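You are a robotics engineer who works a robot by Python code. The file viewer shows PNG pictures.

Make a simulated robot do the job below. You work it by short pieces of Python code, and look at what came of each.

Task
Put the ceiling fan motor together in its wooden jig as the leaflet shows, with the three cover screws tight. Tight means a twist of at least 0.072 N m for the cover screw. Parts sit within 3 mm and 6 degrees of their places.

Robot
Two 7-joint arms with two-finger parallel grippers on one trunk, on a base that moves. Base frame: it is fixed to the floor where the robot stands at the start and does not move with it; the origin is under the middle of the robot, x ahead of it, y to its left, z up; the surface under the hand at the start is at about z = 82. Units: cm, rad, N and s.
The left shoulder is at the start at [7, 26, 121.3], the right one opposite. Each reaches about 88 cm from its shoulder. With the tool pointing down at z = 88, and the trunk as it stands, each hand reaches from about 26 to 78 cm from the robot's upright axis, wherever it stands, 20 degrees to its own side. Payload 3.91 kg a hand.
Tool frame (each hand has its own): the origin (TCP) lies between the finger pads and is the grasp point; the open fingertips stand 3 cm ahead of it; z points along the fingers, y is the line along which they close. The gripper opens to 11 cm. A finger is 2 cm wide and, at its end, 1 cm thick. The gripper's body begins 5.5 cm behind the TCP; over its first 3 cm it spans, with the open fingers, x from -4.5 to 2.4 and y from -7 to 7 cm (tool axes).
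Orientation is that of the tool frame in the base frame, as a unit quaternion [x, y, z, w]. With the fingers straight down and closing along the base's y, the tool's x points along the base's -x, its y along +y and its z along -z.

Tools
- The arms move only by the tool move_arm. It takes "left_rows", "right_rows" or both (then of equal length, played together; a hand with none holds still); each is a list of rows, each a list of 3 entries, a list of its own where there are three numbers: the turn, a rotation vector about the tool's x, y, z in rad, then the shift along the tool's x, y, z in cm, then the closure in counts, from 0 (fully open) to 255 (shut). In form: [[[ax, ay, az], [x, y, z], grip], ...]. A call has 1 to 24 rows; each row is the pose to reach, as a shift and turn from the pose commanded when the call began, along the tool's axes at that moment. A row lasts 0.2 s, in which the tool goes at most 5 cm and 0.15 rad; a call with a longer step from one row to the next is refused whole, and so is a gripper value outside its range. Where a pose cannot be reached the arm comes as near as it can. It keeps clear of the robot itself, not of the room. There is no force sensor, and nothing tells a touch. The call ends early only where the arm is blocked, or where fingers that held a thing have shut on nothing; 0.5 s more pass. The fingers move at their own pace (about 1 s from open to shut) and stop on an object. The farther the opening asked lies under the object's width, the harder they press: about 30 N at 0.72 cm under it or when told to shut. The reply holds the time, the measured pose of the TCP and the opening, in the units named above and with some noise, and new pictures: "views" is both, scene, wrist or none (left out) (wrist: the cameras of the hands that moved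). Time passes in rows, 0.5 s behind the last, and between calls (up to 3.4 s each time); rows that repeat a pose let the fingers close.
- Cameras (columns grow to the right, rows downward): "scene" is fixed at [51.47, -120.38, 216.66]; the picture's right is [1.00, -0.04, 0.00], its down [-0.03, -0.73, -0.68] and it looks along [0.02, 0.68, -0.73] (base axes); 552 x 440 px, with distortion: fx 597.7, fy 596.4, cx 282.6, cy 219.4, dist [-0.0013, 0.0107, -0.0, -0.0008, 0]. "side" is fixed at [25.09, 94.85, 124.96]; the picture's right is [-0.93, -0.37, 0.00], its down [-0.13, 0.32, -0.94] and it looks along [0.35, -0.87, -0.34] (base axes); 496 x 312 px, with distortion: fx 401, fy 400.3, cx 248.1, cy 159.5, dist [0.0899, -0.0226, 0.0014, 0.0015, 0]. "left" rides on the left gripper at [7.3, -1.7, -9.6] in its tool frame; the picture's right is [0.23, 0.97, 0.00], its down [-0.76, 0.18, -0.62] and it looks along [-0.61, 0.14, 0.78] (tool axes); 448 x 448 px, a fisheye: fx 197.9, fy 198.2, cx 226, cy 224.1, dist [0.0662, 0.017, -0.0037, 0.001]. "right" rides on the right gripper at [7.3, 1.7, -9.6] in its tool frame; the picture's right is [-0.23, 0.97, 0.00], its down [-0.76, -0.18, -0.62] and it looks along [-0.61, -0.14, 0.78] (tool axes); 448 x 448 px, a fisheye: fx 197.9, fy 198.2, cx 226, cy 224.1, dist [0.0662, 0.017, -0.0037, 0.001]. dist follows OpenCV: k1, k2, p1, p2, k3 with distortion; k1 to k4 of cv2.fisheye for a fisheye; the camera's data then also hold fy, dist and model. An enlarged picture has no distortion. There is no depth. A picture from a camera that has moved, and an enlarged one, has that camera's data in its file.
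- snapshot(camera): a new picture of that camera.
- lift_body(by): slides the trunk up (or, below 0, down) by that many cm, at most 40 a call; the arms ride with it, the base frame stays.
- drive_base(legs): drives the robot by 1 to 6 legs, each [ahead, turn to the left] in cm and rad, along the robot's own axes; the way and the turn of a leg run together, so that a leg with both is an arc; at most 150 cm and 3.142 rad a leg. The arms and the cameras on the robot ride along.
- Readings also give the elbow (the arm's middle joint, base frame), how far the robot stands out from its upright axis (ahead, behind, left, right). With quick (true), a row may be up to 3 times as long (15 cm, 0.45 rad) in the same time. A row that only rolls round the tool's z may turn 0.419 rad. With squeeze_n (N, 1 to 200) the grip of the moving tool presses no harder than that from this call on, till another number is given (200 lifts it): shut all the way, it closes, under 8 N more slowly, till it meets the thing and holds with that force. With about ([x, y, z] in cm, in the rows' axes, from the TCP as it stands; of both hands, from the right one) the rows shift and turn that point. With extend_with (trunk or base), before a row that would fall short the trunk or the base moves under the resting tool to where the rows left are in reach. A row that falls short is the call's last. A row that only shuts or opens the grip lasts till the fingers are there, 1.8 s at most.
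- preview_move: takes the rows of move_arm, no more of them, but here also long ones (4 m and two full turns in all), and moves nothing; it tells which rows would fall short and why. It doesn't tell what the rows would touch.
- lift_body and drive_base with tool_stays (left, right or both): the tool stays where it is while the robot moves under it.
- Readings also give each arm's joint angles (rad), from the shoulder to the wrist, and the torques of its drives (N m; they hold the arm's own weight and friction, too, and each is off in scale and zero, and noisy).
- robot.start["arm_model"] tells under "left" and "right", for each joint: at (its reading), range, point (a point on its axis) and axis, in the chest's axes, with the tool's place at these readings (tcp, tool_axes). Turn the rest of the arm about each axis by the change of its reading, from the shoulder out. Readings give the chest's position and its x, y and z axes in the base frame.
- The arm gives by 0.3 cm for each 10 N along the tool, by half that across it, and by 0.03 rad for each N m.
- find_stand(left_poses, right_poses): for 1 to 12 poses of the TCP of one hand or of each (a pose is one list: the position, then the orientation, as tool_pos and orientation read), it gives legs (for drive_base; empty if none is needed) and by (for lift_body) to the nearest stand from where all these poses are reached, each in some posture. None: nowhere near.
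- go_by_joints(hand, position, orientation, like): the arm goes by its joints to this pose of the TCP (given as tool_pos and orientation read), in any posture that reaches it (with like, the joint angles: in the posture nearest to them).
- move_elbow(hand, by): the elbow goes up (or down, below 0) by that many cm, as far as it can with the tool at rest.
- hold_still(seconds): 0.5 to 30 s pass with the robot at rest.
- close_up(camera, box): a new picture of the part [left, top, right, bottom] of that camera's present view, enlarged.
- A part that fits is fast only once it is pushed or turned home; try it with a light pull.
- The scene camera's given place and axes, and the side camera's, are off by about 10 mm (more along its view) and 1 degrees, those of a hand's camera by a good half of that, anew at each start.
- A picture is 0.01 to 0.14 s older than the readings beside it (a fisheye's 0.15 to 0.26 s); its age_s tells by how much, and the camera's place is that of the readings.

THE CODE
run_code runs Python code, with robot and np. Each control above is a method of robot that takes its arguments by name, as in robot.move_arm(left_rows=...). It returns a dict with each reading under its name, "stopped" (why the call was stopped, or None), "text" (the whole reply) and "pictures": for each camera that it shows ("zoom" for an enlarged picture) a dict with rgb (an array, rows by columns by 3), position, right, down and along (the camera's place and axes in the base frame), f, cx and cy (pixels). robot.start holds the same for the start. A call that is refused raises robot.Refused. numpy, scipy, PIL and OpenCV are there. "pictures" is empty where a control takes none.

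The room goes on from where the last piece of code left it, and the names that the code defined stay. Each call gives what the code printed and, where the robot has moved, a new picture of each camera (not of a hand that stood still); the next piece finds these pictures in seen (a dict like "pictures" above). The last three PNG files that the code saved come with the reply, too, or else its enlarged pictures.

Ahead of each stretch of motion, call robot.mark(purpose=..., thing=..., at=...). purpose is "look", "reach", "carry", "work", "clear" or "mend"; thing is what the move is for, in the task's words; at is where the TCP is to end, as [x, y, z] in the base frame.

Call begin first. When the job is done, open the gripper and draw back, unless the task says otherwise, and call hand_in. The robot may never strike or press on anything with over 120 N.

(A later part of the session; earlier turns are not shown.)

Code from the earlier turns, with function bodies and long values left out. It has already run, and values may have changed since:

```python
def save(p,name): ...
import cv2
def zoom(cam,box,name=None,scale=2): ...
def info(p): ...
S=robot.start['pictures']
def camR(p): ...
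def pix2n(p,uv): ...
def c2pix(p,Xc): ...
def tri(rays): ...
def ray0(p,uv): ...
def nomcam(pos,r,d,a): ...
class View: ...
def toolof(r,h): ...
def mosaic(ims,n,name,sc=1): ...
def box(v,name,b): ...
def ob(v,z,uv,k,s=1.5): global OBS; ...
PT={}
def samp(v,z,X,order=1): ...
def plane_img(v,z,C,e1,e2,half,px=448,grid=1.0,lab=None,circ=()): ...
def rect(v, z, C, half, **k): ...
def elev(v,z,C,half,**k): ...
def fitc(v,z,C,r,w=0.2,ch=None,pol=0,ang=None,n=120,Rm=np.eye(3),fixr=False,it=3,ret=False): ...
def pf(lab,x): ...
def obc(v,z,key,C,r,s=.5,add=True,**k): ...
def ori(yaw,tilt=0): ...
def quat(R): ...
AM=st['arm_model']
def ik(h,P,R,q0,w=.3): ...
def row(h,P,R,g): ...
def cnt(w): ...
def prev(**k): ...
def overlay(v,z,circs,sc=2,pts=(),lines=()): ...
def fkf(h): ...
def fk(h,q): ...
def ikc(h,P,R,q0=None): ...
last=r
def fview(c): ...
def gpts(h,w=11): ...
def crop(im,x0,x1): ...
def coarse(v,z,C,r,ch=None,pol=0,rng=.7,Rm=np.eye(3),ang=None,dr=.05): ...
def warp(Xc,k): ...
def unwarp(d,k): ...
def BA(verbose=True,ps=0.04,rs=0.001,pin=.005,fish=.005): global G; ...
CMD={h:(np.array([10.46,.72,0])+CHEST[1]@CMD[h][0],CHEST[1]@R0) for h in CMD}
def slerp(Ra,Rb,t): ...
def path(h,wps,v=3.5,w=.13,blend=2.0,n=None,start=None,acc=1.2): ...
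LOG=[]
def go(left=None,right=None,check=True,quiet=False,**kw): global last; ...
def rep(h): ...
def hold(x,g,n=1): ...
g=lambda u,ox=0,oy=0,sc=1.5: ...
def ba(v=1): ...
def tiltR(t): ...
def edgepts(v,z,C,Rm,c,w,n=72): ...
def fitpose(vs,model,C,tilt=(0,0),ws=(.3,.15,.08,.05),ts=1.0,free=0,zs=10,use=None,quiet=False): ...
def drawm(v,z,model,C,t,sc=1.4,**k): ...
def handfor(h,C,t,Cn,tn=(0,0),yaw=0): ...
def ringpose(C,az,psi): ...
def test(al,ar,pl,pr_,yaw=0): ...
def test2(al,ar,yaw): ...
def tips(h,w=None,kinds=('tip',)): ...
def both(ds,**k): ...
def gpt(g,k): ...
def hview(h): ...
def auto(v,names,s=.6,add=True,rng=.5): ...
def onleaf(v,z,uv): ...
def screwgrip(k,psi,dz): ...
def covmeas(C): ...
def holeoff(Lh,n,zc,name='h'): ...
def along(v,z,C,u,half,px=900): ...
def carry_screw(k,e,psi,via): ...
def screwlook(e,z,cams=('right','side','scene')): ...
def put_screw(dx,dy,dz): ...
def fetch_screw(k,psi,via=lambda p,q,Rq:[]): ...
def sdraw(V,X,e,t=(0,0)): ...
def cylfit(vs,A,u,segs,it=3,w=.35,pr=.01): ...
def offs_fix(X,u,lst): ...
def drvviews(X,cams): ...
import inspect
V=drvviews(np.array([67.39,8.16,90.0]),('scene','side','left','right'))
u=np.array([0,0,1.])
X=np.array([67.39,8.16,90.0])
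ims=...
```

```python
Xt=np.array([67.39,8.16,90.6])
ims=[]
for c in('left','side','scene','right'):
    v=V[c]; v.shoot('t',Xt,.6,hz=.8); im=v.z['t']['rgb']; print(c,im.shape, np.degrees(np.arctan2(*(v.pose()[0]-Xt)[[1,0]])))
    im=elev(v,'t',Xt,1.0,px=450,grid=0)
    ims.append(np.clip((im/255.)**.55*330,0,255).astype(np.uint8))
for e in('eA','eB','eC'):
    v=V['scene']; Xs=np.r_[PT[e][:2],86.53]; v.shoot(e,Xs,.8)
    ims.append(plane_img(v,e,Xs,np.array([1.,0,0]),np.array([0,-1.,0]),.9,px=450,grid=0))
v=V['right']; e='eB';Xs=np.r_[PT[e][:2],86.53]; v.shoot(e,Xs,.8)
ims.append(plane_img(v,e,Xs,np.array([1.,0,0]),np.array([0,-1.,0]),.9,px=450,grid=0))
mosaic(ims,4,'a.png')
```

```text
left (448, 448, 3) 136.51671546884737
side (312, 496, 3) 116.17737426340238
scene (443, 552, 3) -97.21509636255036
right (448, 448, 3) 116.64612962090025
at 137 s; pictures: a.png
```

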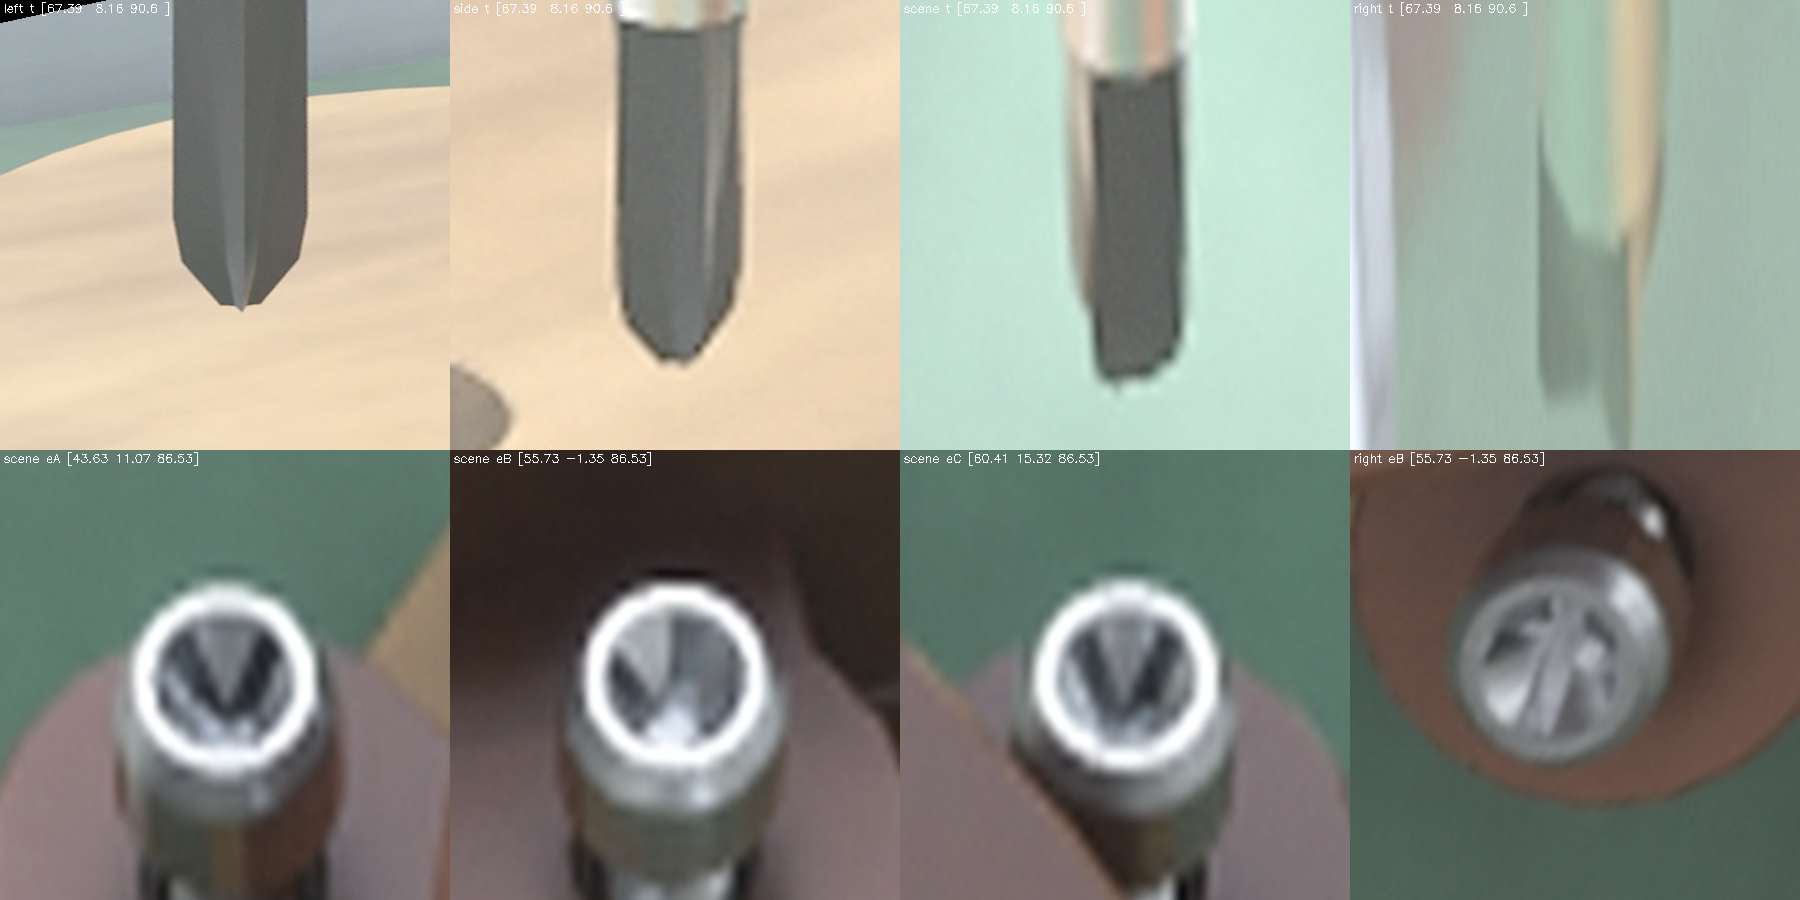

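```python
def viewat(h,P,R):
    v=View(h,(np.array(P,float),R)); return v
for P,R in [((56,33,108),ori(-75,-52)),((54,33,106),ori(-80,-45)),((52,32,104),ori(-80,-40)),((58,33,104),ori(-90,-45))]:
    v=viewat('left',P,R); print(P,'cam',v.pose()[0].round(1),[c2pix(S['left'],v.toc(np.r_[PT[e][:2],86.4][None]))[0].round() for e in('eA','eB','eC')],'wrist',(np.array(P)-25*R[:,2]).round())
    prev(left=[(P,R,cnt(5))])
print(AM['right']['range'])
for ps in(337,67):
    print(ps,ikc('right',np.r_[PT['eB'][:2],103.7],ori(ps)))
```

```text
(56, 33, 108) cam [ 51.2  45.4 108.1] [array([136.,  84.]), array([186., 128.]), array([230., 102.])] wrist [ 51.  52. 123.]
every row is in reach
(54, 33, 106) cam [ 50.3  45.7 107.7] [array([152., 119.]), array([199., 159.]), array([242., 134.])] wrist [ 51.  50. 124.]
every row is in reach
(52, 32, 104) cam [ 48.3  44.5 106.8] [array([158., 140.]), array([204., 180.]), array([250., 155.])] wrist [ 49.  48. 123.]
every row is in reach
(58, 33, 104) cam [ 56.6  46.1 105.7] [array([150., 134.]), array([205., 168.]), array([237., 139.])] wrist [ 58.  51. 122.]
every row is in reach
[[-1.15192, 2.96706], [-0.40143, 2.56563], [-2.56563, 2.56563], [0.03491, 2.51327], [-1.46608, 1.46608], [-2.00713, 2.00713], [-3.00197, 3.00197]]
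337 (array([ 2.019,  0.23 , -1.864,  2.012, -1.216,  0.316, -2.387]), np.float64(4.917202662119439e-05))
67 (array([ 2.019,  0.23 , -1.863,  2.012, -1.217,  0.316,  2.326]), np.float64(6.320426182638968e-05))
at 137 s; pictures: scene, side
```

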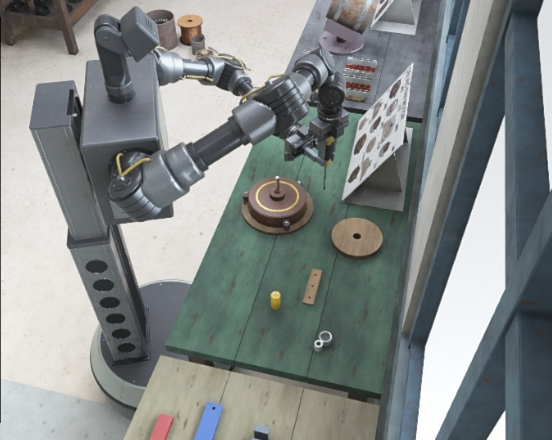

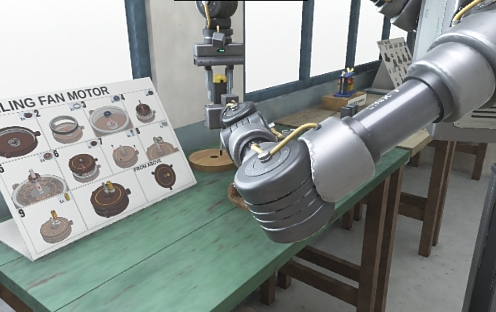

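```python
LW=(np.array([58,33,106.]),ori(-88,-45))
robot.mark(purpose='clear',thing='screwdriver',at=LW[0].tolist())
go(left=hold(CMD['left'],cnt(5),1))
rep('right')
V=drvviews(np.array([67.39,8.16,90.0]),('scene','side','left','right'))
u=np.array([0,0,1.]);X=np.array([67.39,8.16,90.0])
ims=[]
for c,v in V.items():
    ims+= [along(v,'s',X+[0,0,5],u,6),along(v,'h',X+[0,0,15.5],u,6)]
mosaic(ims,2,'a.png')
ims=[]
for c in('left','side','scene','right'):
    v=V[c]; v.shoot('t',Xt,.6,hz=.8)
    im=elev(v,'t',Xt,1.0,px=450,grid=.2)
    ims.append(np.clip((im/255.)**.7*300,0,255).astype(np.uint8))
mosaic(ims,4,'b.png')
```

```text
t=137.7 left cmd [ 66.216   9.531 102.678] read-cmd [ 0.124  0.019 -0.158] [-4. -1.  1.] open 5.0 
   q [0.976, 0.609, -1.353, 1.936, 0.031, -0.257, 1.072] tq [17.52, -0.57, 8.7, 2.16, 2.28, 0.29, 0.4] chest 121.4
t=137.7 right cmd [ 67.17   8.19 107.4 ] read-cmd [ 0.38 -0.09 -0.11] [1. 2. 2.] open 3.29 
   q [2.04, -0.098, -2.046, 1.23, -1.232, 0.613, -2.368] tq [22.21, 3.6, 5.57, -3.55, -0.02, 0.04, 0.25] chest 121.4
at 138 s; pictures: scene, left, side, a.png, b.png
```

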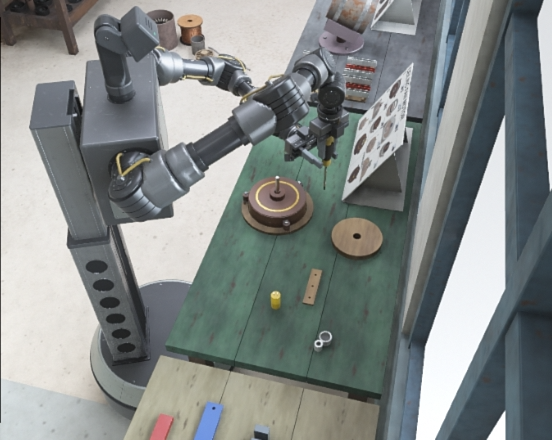

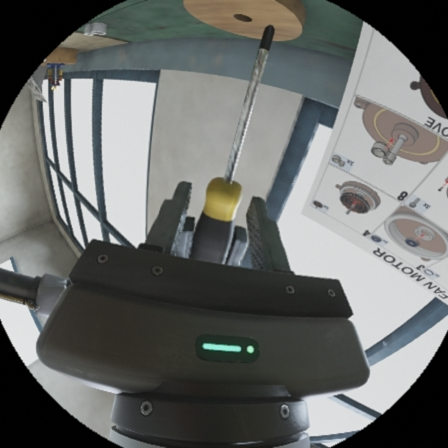

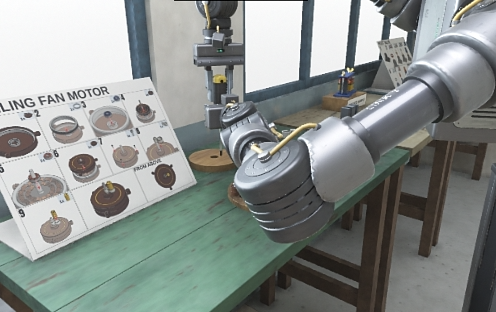

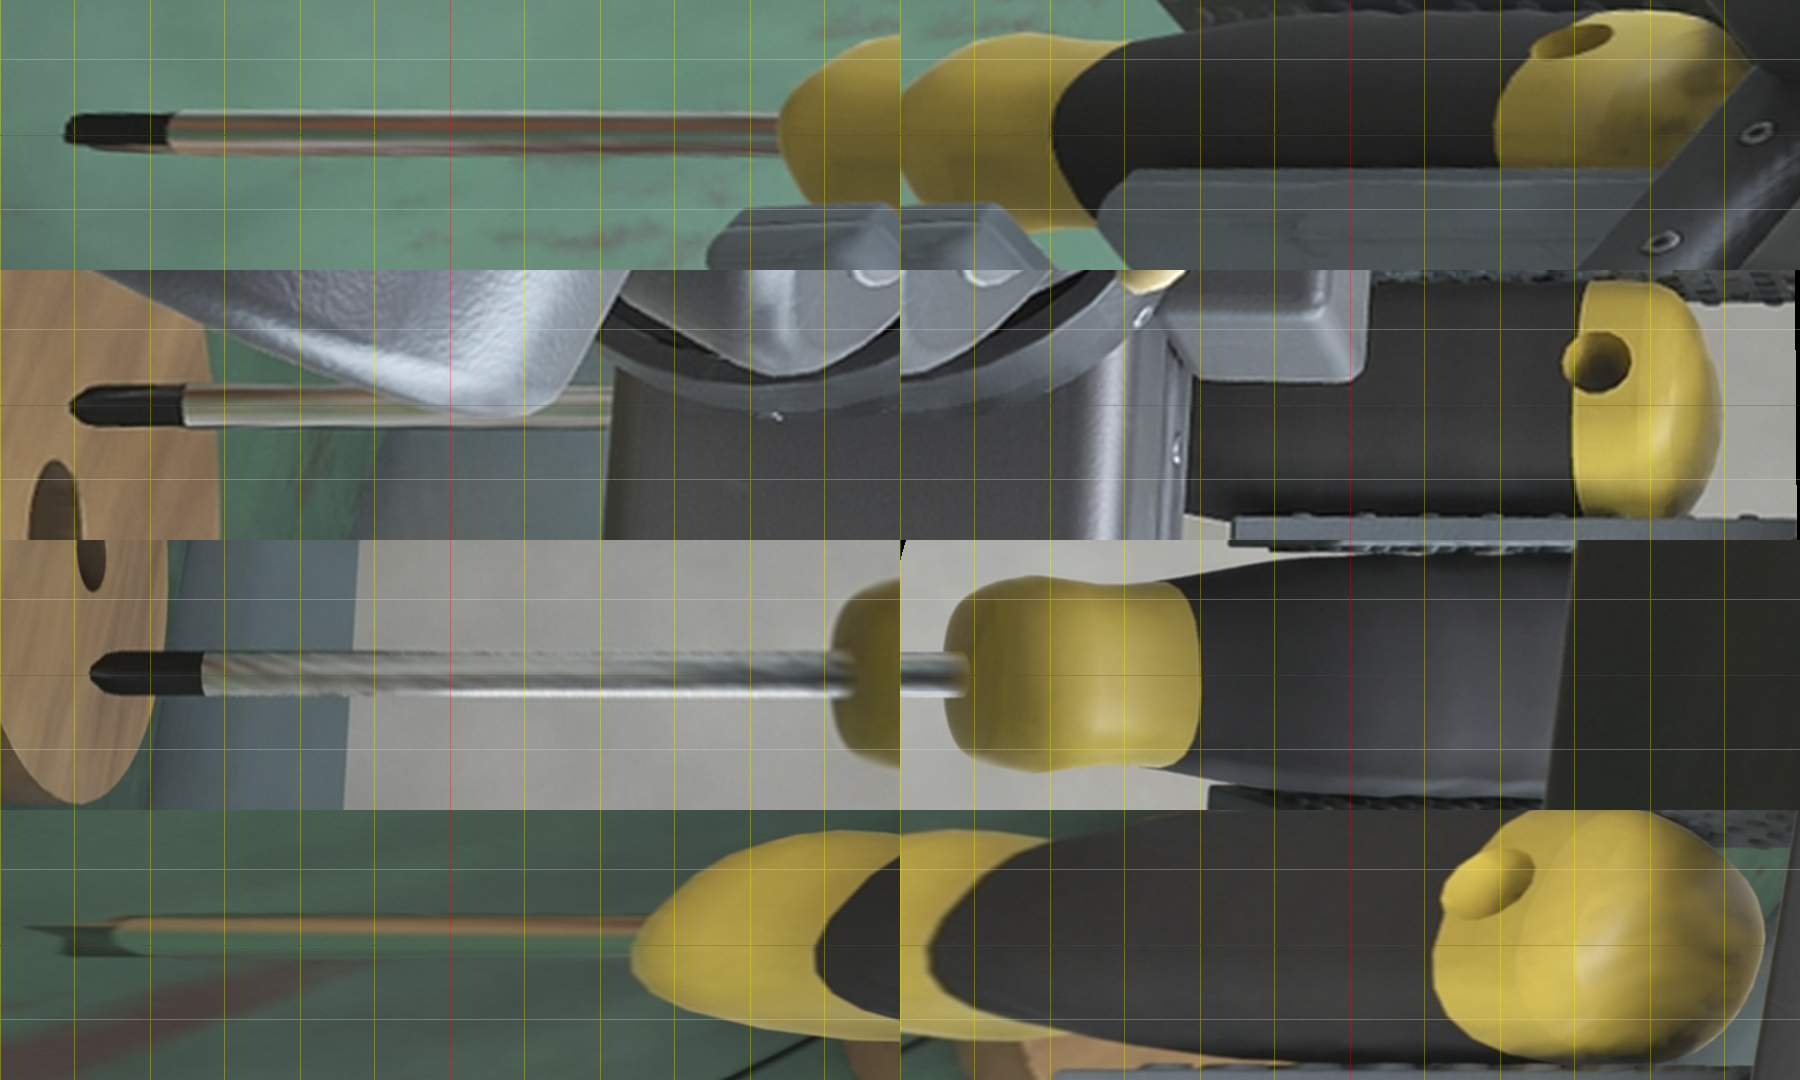

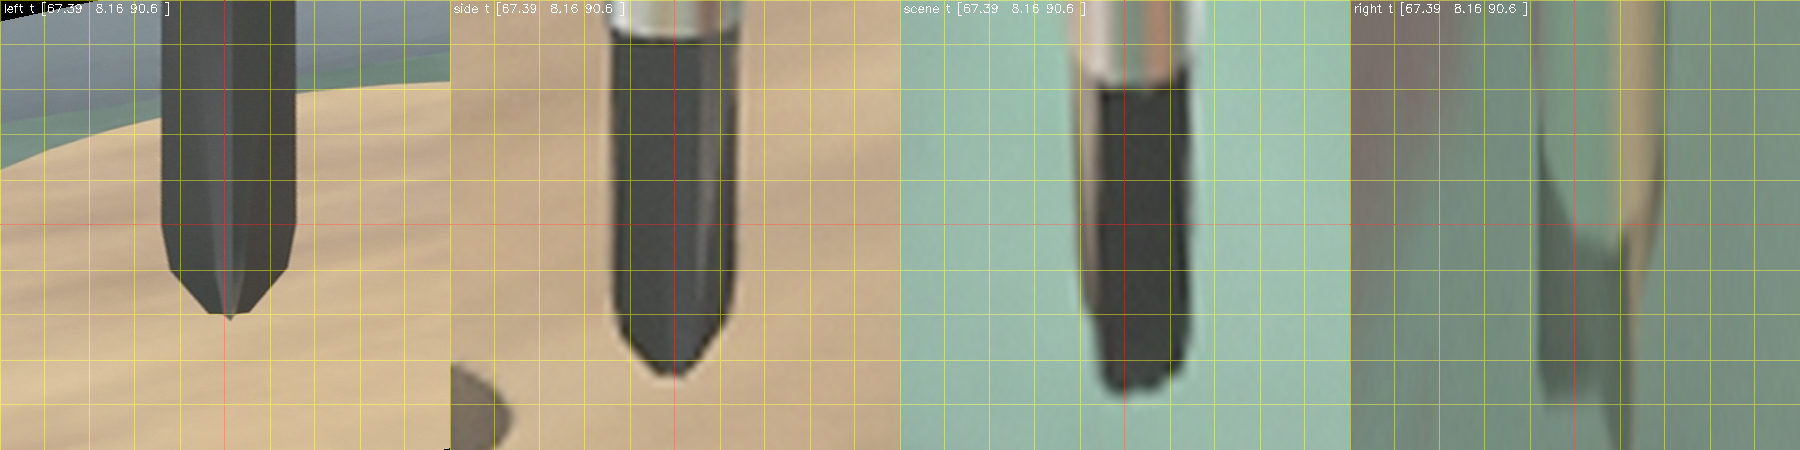

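```python
DL=17.45
pl,Rl=CMD['left']
Lp=path('left',[(pl-6.5*Rl[:,2]+[0,0,.3],Rl,None),((58.5,24,105.5),ori(-66,-68),None),(LW[0],LW[1],None)],blend=2.5)
HB=np.array([55.732-.16,-1.349+.03,87.2+DL])
Rp=hold(CMD['right'],255,3)+path('right',[((56.6,-1.3,106.6),ori(335),None),(HB,ori(337),None)],v=2.8,blend=1.5,acc=.8)
print(len(Lp),len(Rp))
robot.mark(purpose='carry',thing='screwdriver to the first cover screw',at=HB.tolist())
go(left=Lp,right=Rp+Rp[-1:])
def tiplook(e,zh=86.53,cams=('scene','side','left','right'),half=1.3,name='a.png'):
    Xs=np.r_[PT[e][:2],zh]; V={};ims=[]
    for c in cams:
        v=hview(c) if c in('left','right') else fview(c); V[c]=v
        v.shoot('t',Xs,half*.85,hz=half*.8)
        if c=='right': im=plane_img(v,'t',Xs,np.array([1.,0,0]),np.array([0,-1.,0]),half,px=480,grid=.2)
        else: im=elev(v,'t',Xs,half,px=480,grid=.2)
        ims.append(np.clip((im/255.)**.75*280,0,255).astype(np.uint8))
    mosaic(ims,4,name); return V
V=tiplook('eB')
```

```text
13 13
t=140.7 left cmd [ 58.  33. 106.] read-cmd [ 0.05  0.07 -0.12] [-1. -4.  0.] open 5.0 
   q [1.672, 0.948, -1.569, 1.73, -1.063, 0.651, 0.883] tq [18.48, -3.08, 8.68, -2.46, 1.41, 0.33, 0.3] chest 121.32
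t=140.7 right cmd [ 55.572  -1.319 104.65 ] read-cmd [ 0.188 -0.041  0.02 ] [-2. -2. -1.] open 3.29 
   q [2.079, 0.218, -1.915, 2.014, -1.155, 0.353, -2.375] tq [18.75, 0.72, 7.12, -1.82, 0.0, 0.04, 0.22] chest 121.32
at 141 s; pictures: scene, right, left, side, a.png
```

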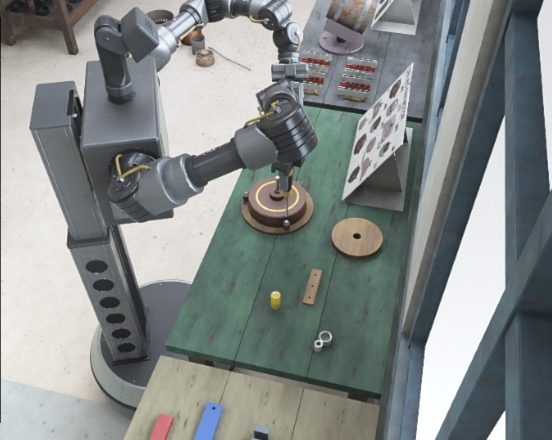

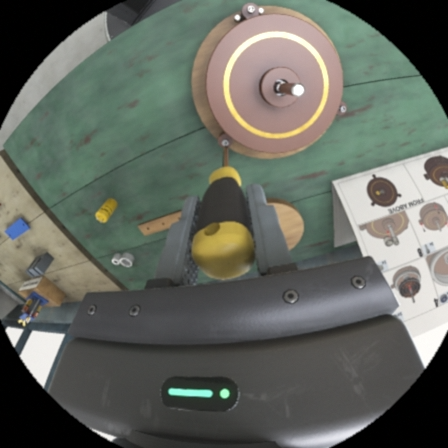

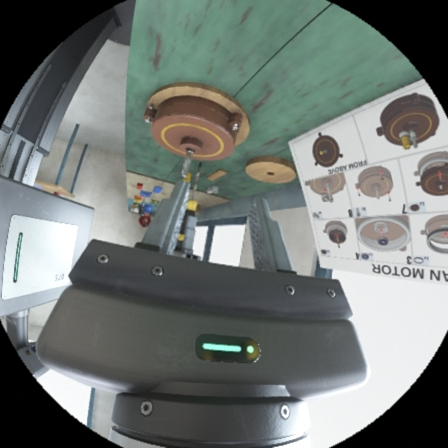

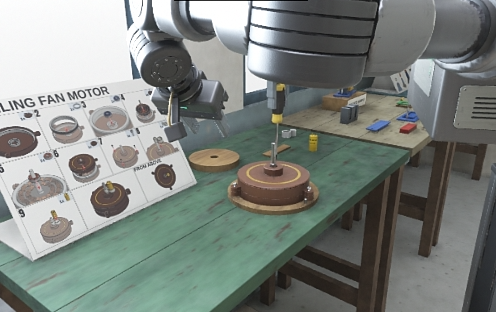

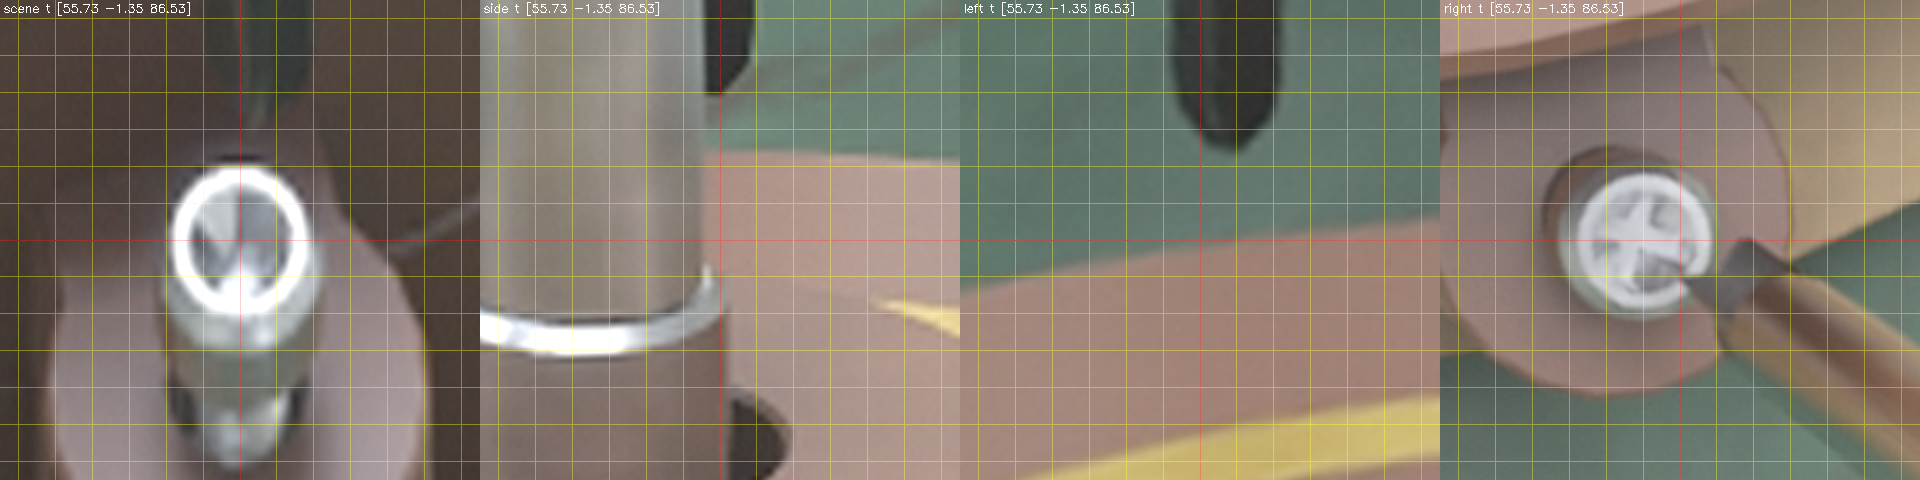

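```python
v=V['right']
def bitlines(v,T,a0=3):
    p,R=v.tool; L=[]
    for k in range(4):
        a=np.radians(-a0+90*k); d=np.array([np.cos(a),np.sin(a),0])
        pr=[(0.085,0),(0.265,.2),(.3,.4),(.3,1.5)]
        P=[p+R@(T+d*r-[0,0,h]) for r,h in pr]; L+=list(zip(P,P[1:]))
    return L
TT=np.array([-.1,0.,17.42])
X=v.tool[0]+v.tool[1]@TT; v.shoot('u',X,.55,hz=.3)
im=overlay(v,'u',[],2,lines=bitlines(v,TT))
mosaic([cv2.resize(v.z['u']['rgb'],None,fx=2,fy=2,interpolation=cv2.INTER_CUBIC),im],2,'a.png'); print(X)
```

```text
[55.831 -1.414 87.2  ]
at 141 s; pictures: a.png
```

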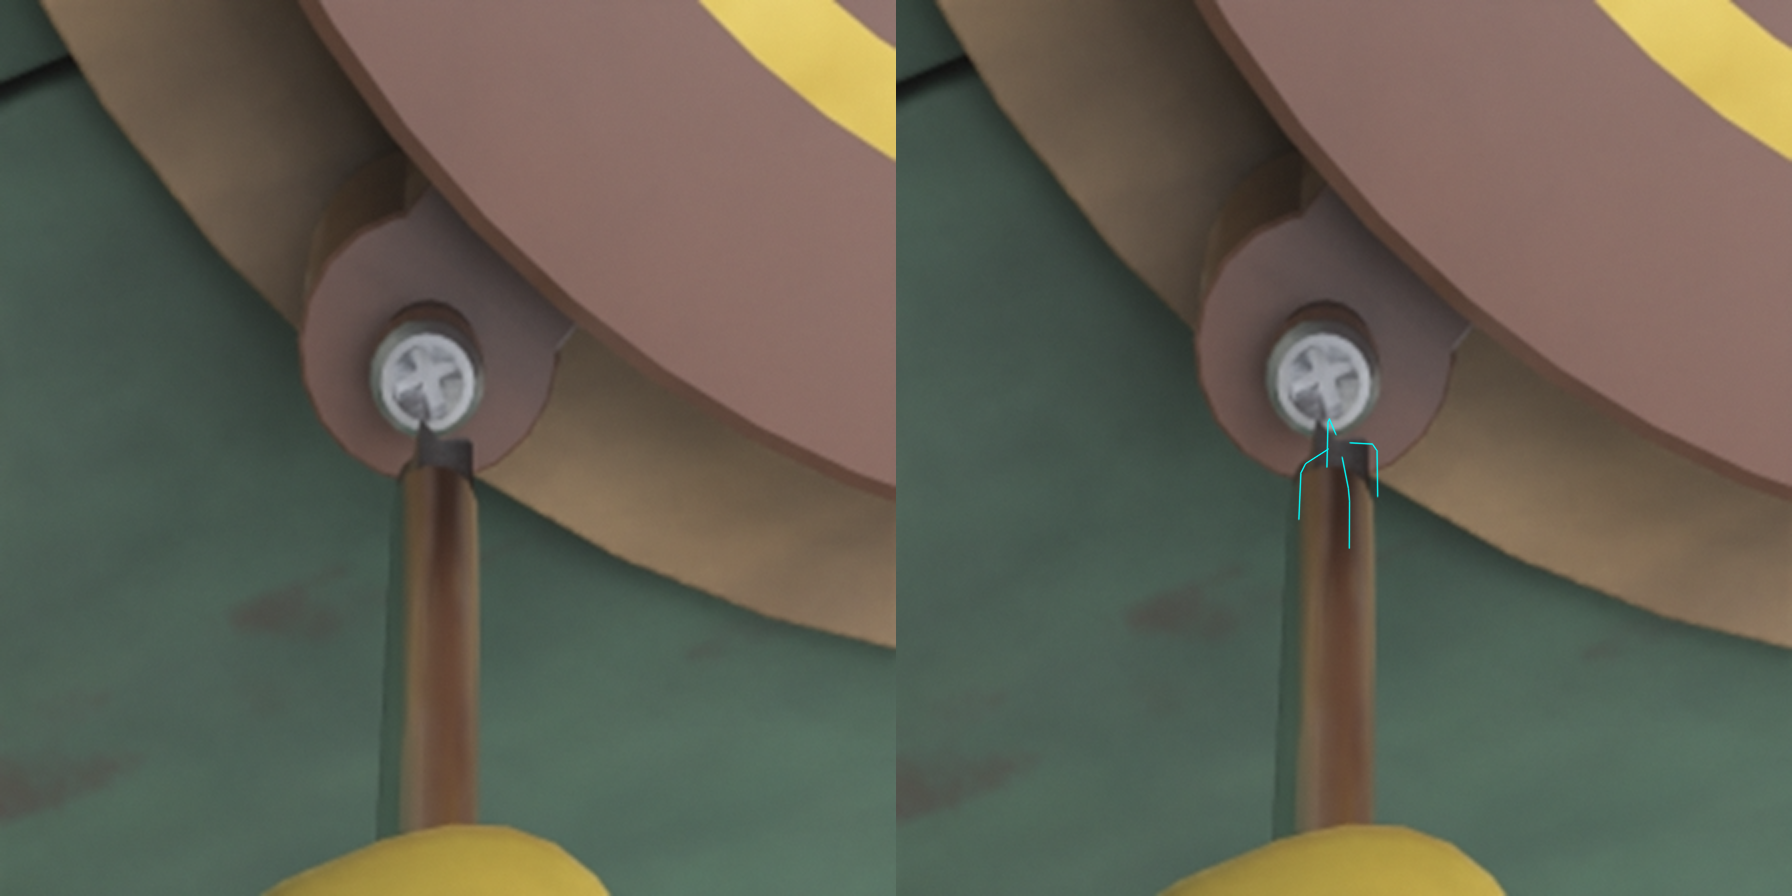

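```python
def still(s=.5):
    global last
    last=robot.hold_still(seconds=s)
still(); rep('right')
V=tiplook('eB')
TT=np.array([-.09,-.04,17.42])
def headfit(v,Xs,z='t'):
    # bright top ring + cross angle in the hand camera
    t=np.linspace(0,2*np.pi,72,endpoint=False); c,s=np.cos(t),np.sin(t)
    def ring(X,r): return samp(v,z,X+np.c_[r*c,r*s,0*c]).mean(1)
    best=None
    for dx in np.arange(-.4,.41,.02):
        for dy in np.arange(-.4,.41,.02):
            X=Xs+[dx,dy,0]; sc=np.nanmean(np.clip(ring(X,.33)-ring(X,.395),-20,60))
            if best is None or sc>best[0]: best=(sc,X)
    return best[1],best[0]
def tipw(v): return v.tool[0]+v.tool[1]@TT
v=V['right']; Xh,sc=headfit(v,np.r_[PT['eB'][:2],86.53]); print(Xh,sc,'tip',tipw(v),'tip-head',tipw(v)-Xh)
```

```text
t=141.2 right cmd [ 55.572  -1.319 104.65 ] read-cmd [ 0.188 -0.031  0.02 ] [-2. -2. -1.] open 3.29 
   q [2.079, 0.218, -1.915, 2.014, -1.157, 0.353, -2.375] tq [19.23, 0.95, 6.94, -2.03, -0.02, 0.07, 0.22] chest 121.32
[55.672 -1.389 86.53 ] 48.0640025241242 tip [55.806 -1.447 87.2  ] tip-head [ 0.134 -0.058  0.67 ]
at 141 s; pictures: scene, side, a.png
```

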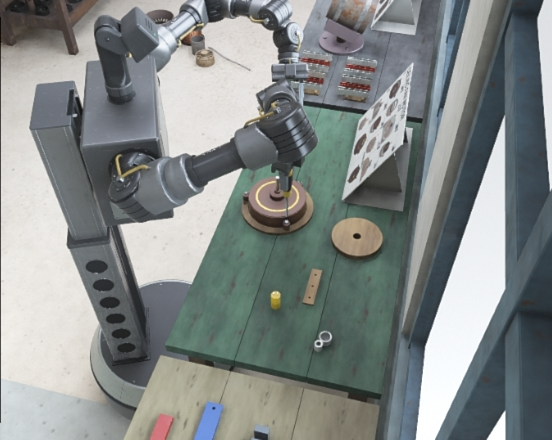

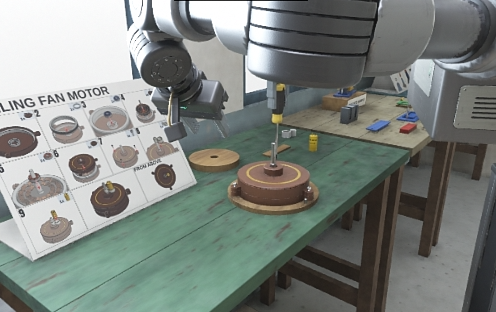

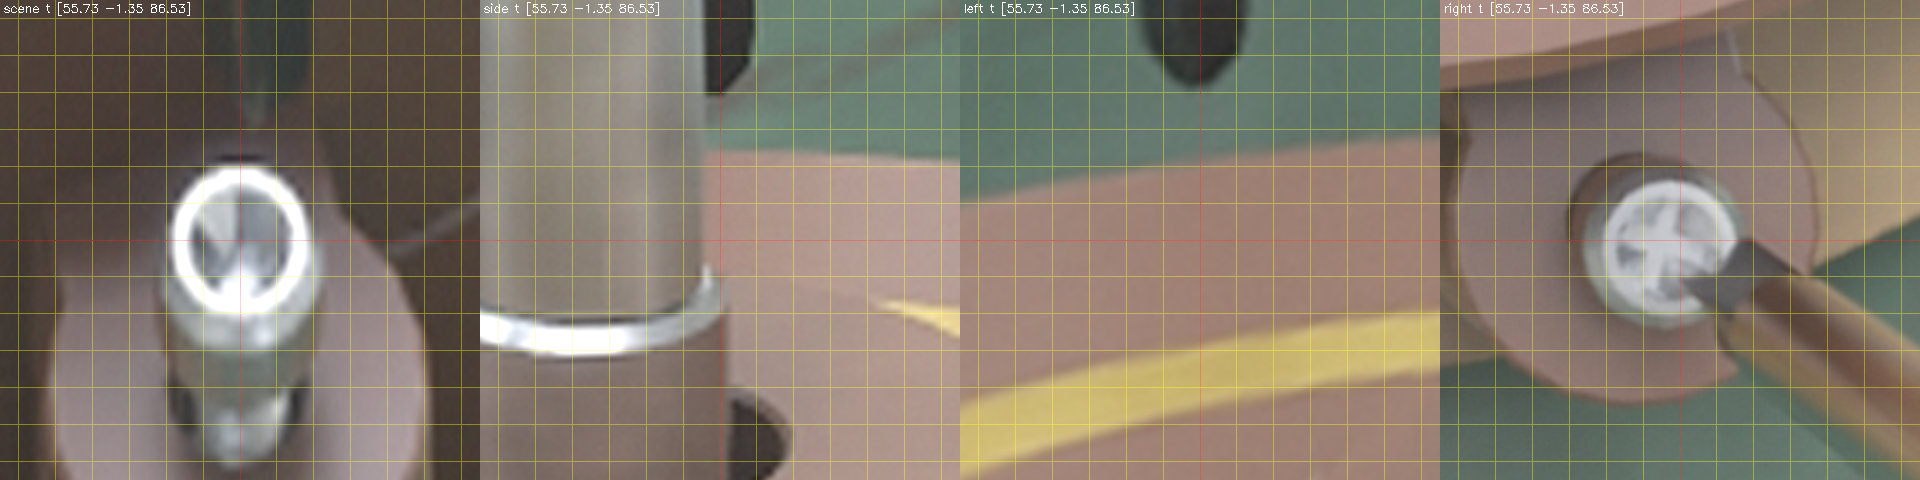

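```python
DL=17.35; EC=np.r_[TT[:2],0]
AX={'eB':(CMD['right'][0]+CMD['right'][1]@EC)[:2]-[.11,-.05]}
def dp(e,z,ps):
    R=ori(ps); return (np.r_[AX[e],z+DL]-R@EC,R,255)
x=dp('eB',86.15,346)
robot.mark(purpose='work',thing='first cover screw',at=x[0].tolist())
go(right=[dp('eB',86.95,344),dp('eB',86.6,346),dp('eB',86.35,346),x,x,x])
V=tiplook('eB')
def collar(e,ztip,cams=('scene','side'),name='b.png'):
    X=np.r_[PT[e][:2],ztip+1.5]; ims=[]
    for c in cams:
        v=hview(c) if c in('left','right') else fview(c); v.shoot('c',X-[0,0,.9],1.2,hz=1.4); im=elev(v,'c',X-[0,0,1],1.6,px=640,grid=.2); ims.append(np.clip((im/255.)**.75*280,0,255).astype(np.uint8))
    mosaic(ims,3,name)
collar('eB',86.3,('scene','side','left'))
```

```text
t=142.5 right cmd [ 55.452  -1.28  103.5  ] read-cmd [0.138 0.01  0.17 ] [-3. -6. -4.] open 3.29 
   q [2.065, 0.213, -1.929, 2.025, -1.143, 0.325, -2.522] tq [17.08, -0.09, 5.69, -1.28, 0.03, 0.26, 0.19] chest 121.33
at 143 s; pictures: scene, right, side, a.png, b.png
```

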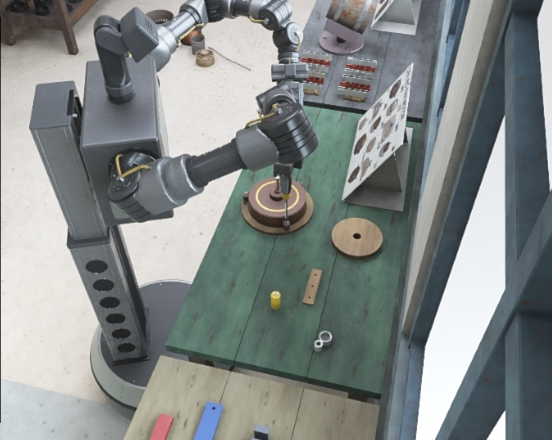

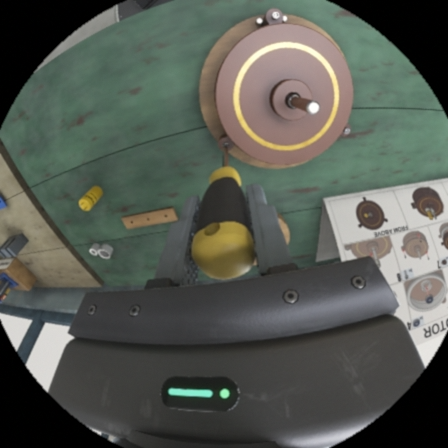

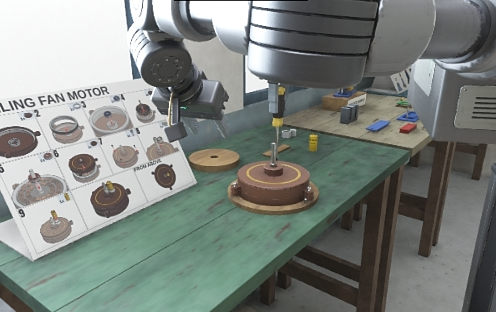

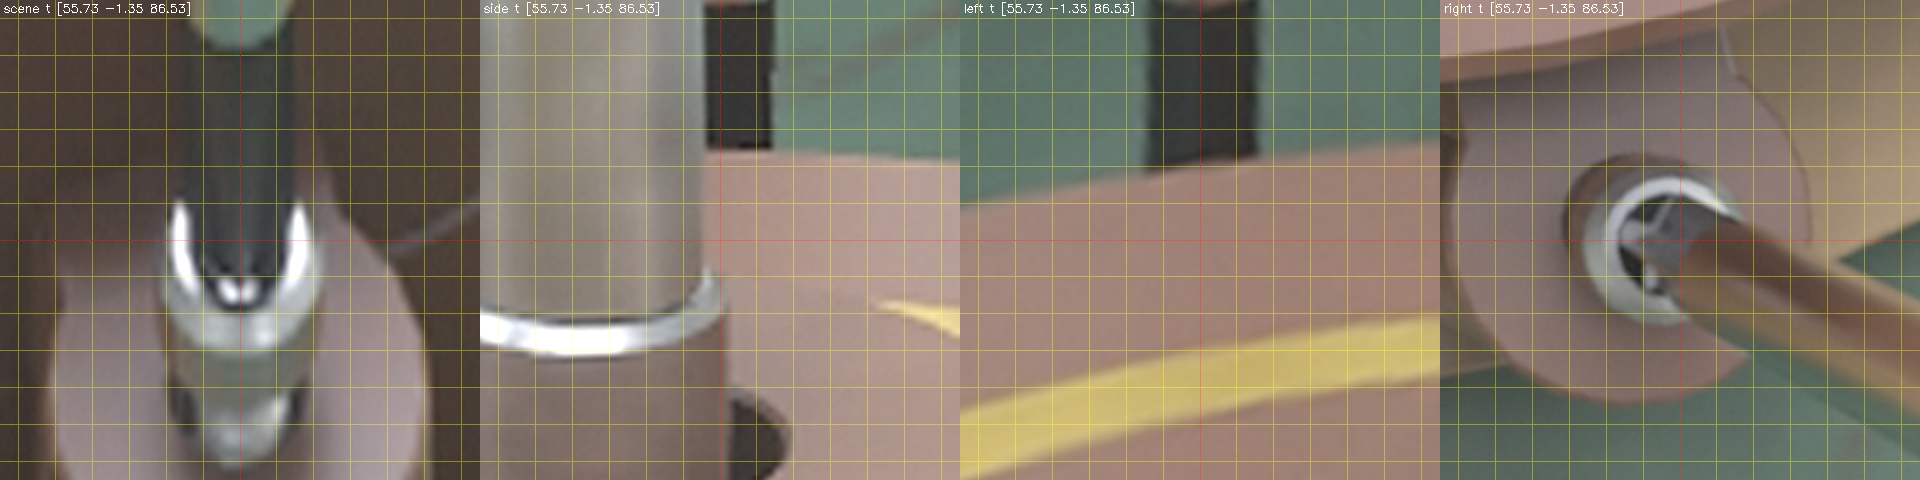

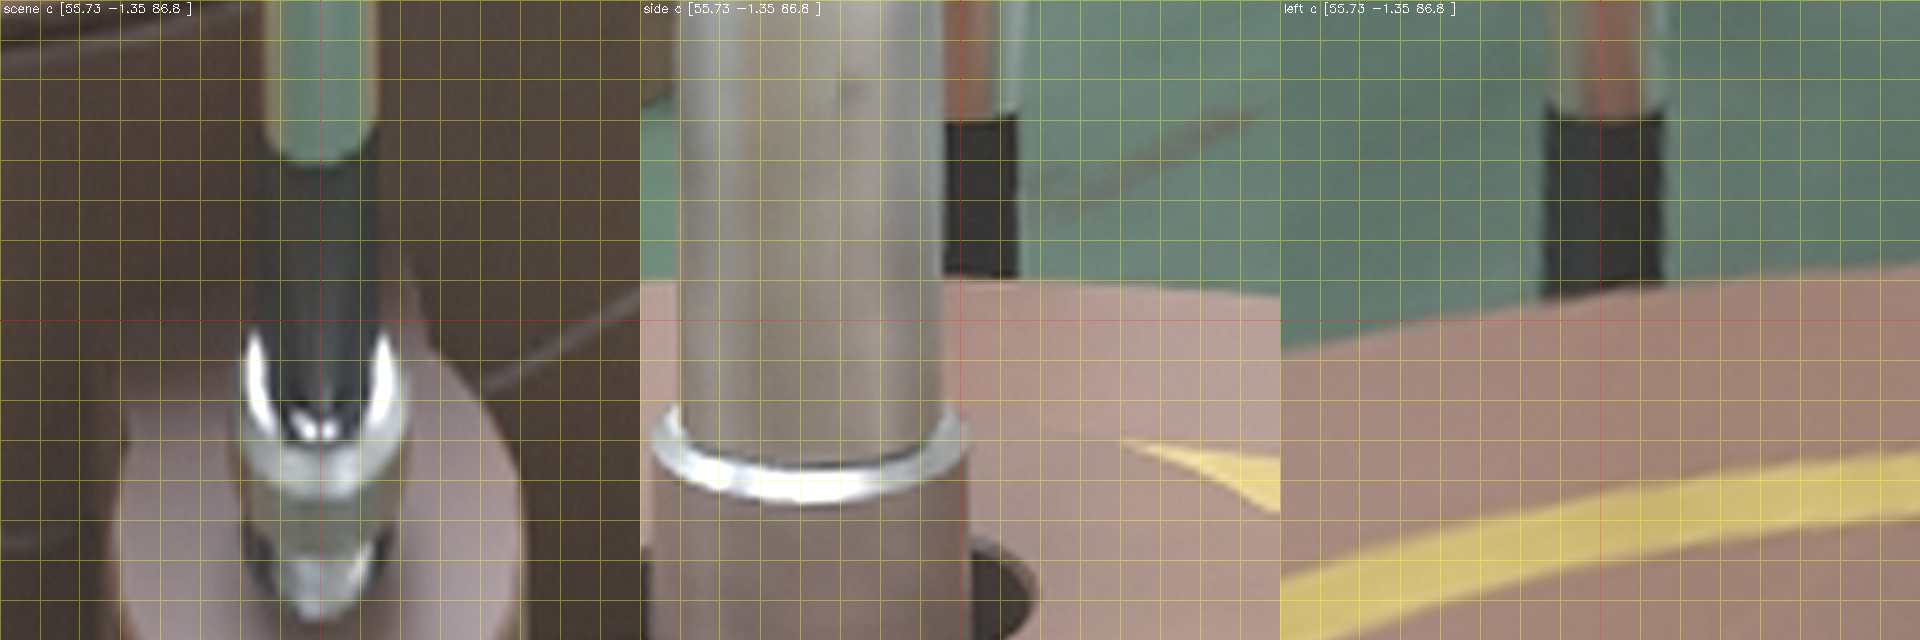

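```python
PS=[346.]; ZT=[86.15]
def drive(e,seq,quiet=False):
    """seq of (z,psi) for the tip on the screw's axis; unwrapped roll rows"""
    global last
    for i in range(0,len(seq),24):
        part=seq[i:i+24]; p,r=CMD['right']; rows=[]
        for z,ps in part:
            P,R,g=dp(e,z,ps); rows.append([[0.,0.,float(np.radians(PS[0]-ps))],(r.T@(P-p)).tolist(),255])
        last=rr=robot.move_arm(right_rows=rows); LOG.append({k:v for k,v in rr.items() if k!='pictures'})
        CMD['right']=(P,R); PS[0]=ps; ZT[0]=z
        if rr['stopped'] or 'short' in rr['text']: print(rr['text']); raise RuntimeError('stopped')
    if not quiet: rep('right')
def turnseq(p0,p1,z0,z1,vmax=23.5,acc=12):
    prof=lambda n:np.minimum(vmax,acc*np.minimum(np.arange(n)+1,np.arange(n)[::-1]+1))
    m=1
    while prof(m).sum()<abs(p1-p0): m+=1
    u=np.cumsum(prof(m));u=u/u[-1]; return [(z0+(z1-z0)*t,p0+(p1-p0)*t) for t in u]
s=turnseq(346,76,86.1,85.98)
try:
    drive('eB',s+s[-1:])
    collar('eB',86.3,('scene','side','left')); V=tiplook('eB')
except robot.Refused as e: print('refused',e)
```

```text
t=145.5 right cmd [ 55.469  -1.419 103.33 ] read-cmd [0.181 0.049 0.21 ] [ 1. -7.  1.] open 3.27 
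   q [2.011, 0.234, -1.861, 2.026, -1.22, 0.297, 2.176] tq [16.84, -0.11, 5.54, -0.88, -0.06, 0.68, 0.26] chest 121.45
at 146 s; pictures: scene, right, side, b.png, a.png
```

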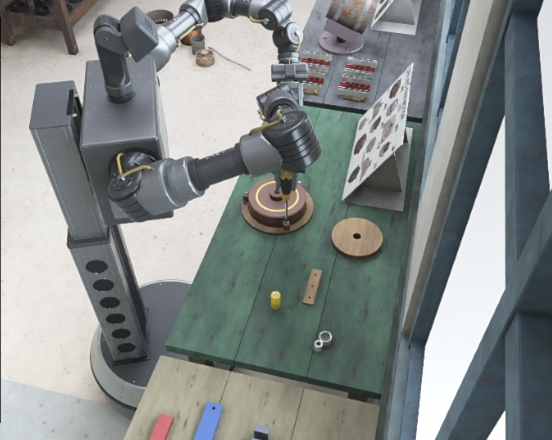

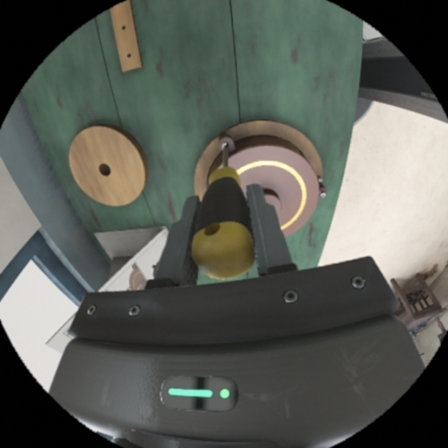

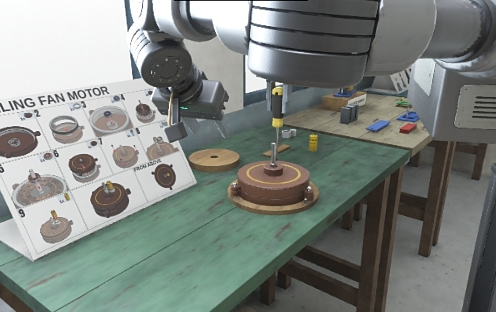

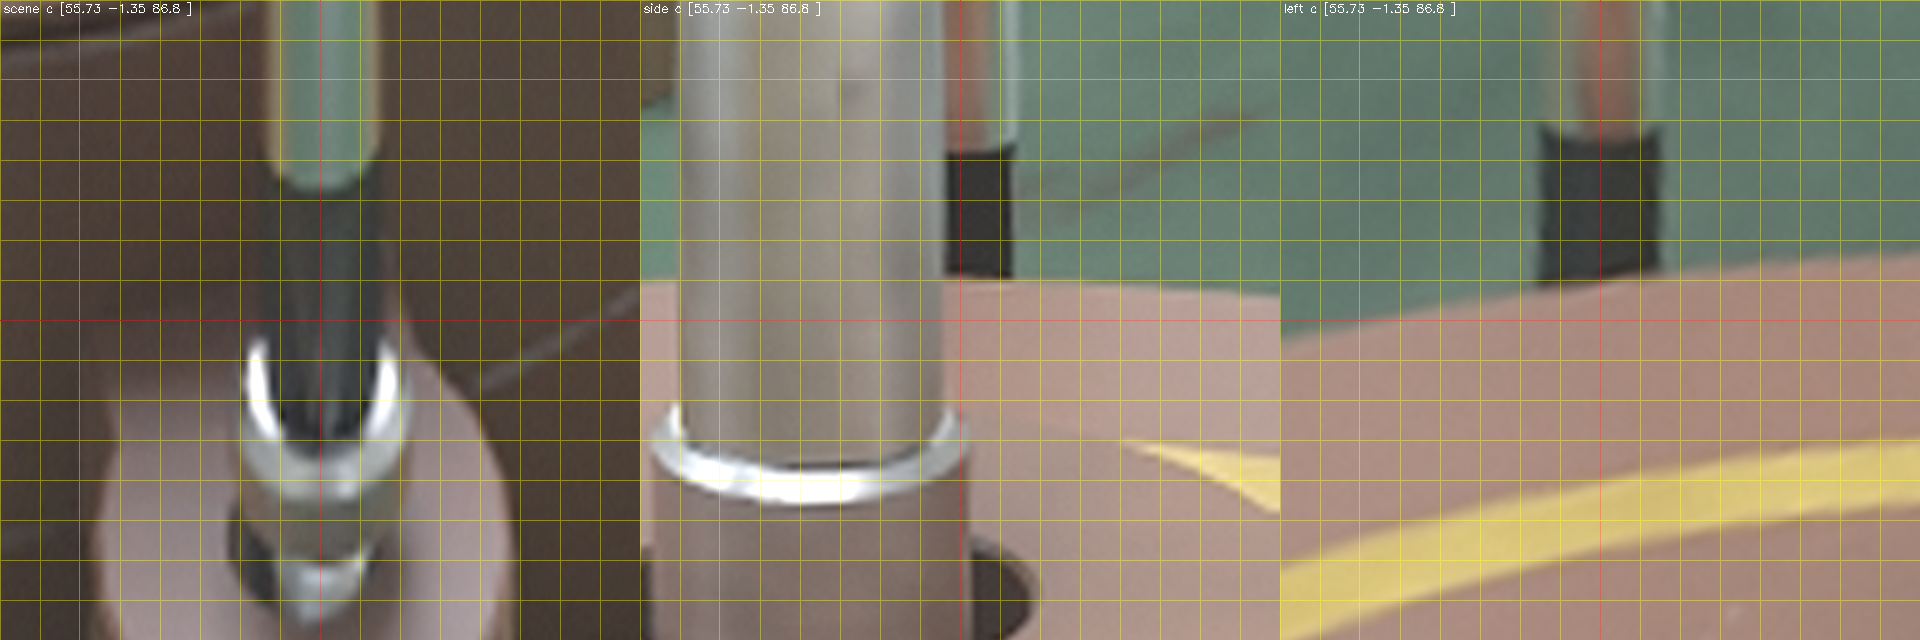

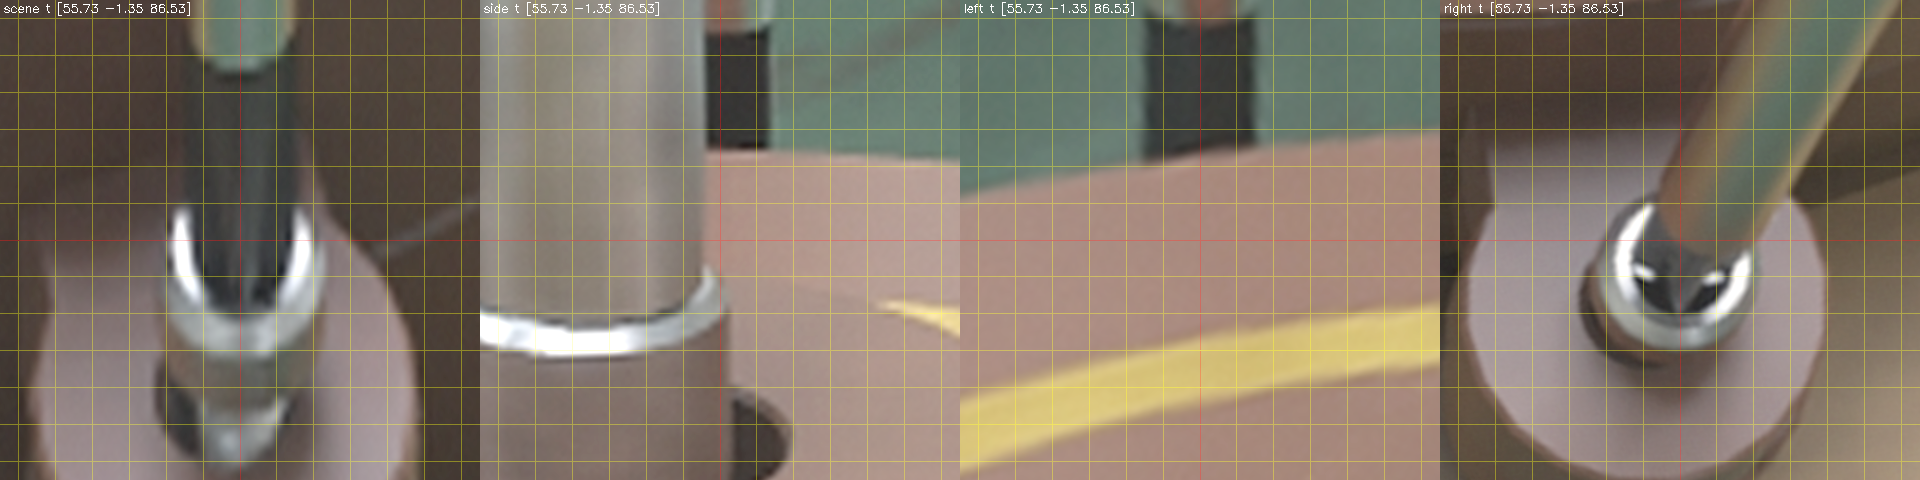

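```python
def earlook(name='a.png'):
    ims=[]; W={}
    for c,es in(('scene',('eA','eB','eC')),('side',('eA','eC')),('left',('eA','eC')),('right',('eA',))):
        v=hview(c) if c in('left','right') else fview(c); W[c]=v
        for e in es:
            X=np.r_[PT[e][:2],85.3]
            try:
                v.shoot(e,X,2,hz=2); im=elev(v,e,X,2.2,px=480,grid=.5); ims.append(np.clip((im/255.)**.7*280,0,255).astype(np.uint8))
            except Exception as ex: print(c,e,ex)
    mosaic(ims,4,name); return W
W1=earlook()
```

```text
at 146 s; pictures: a.png
```

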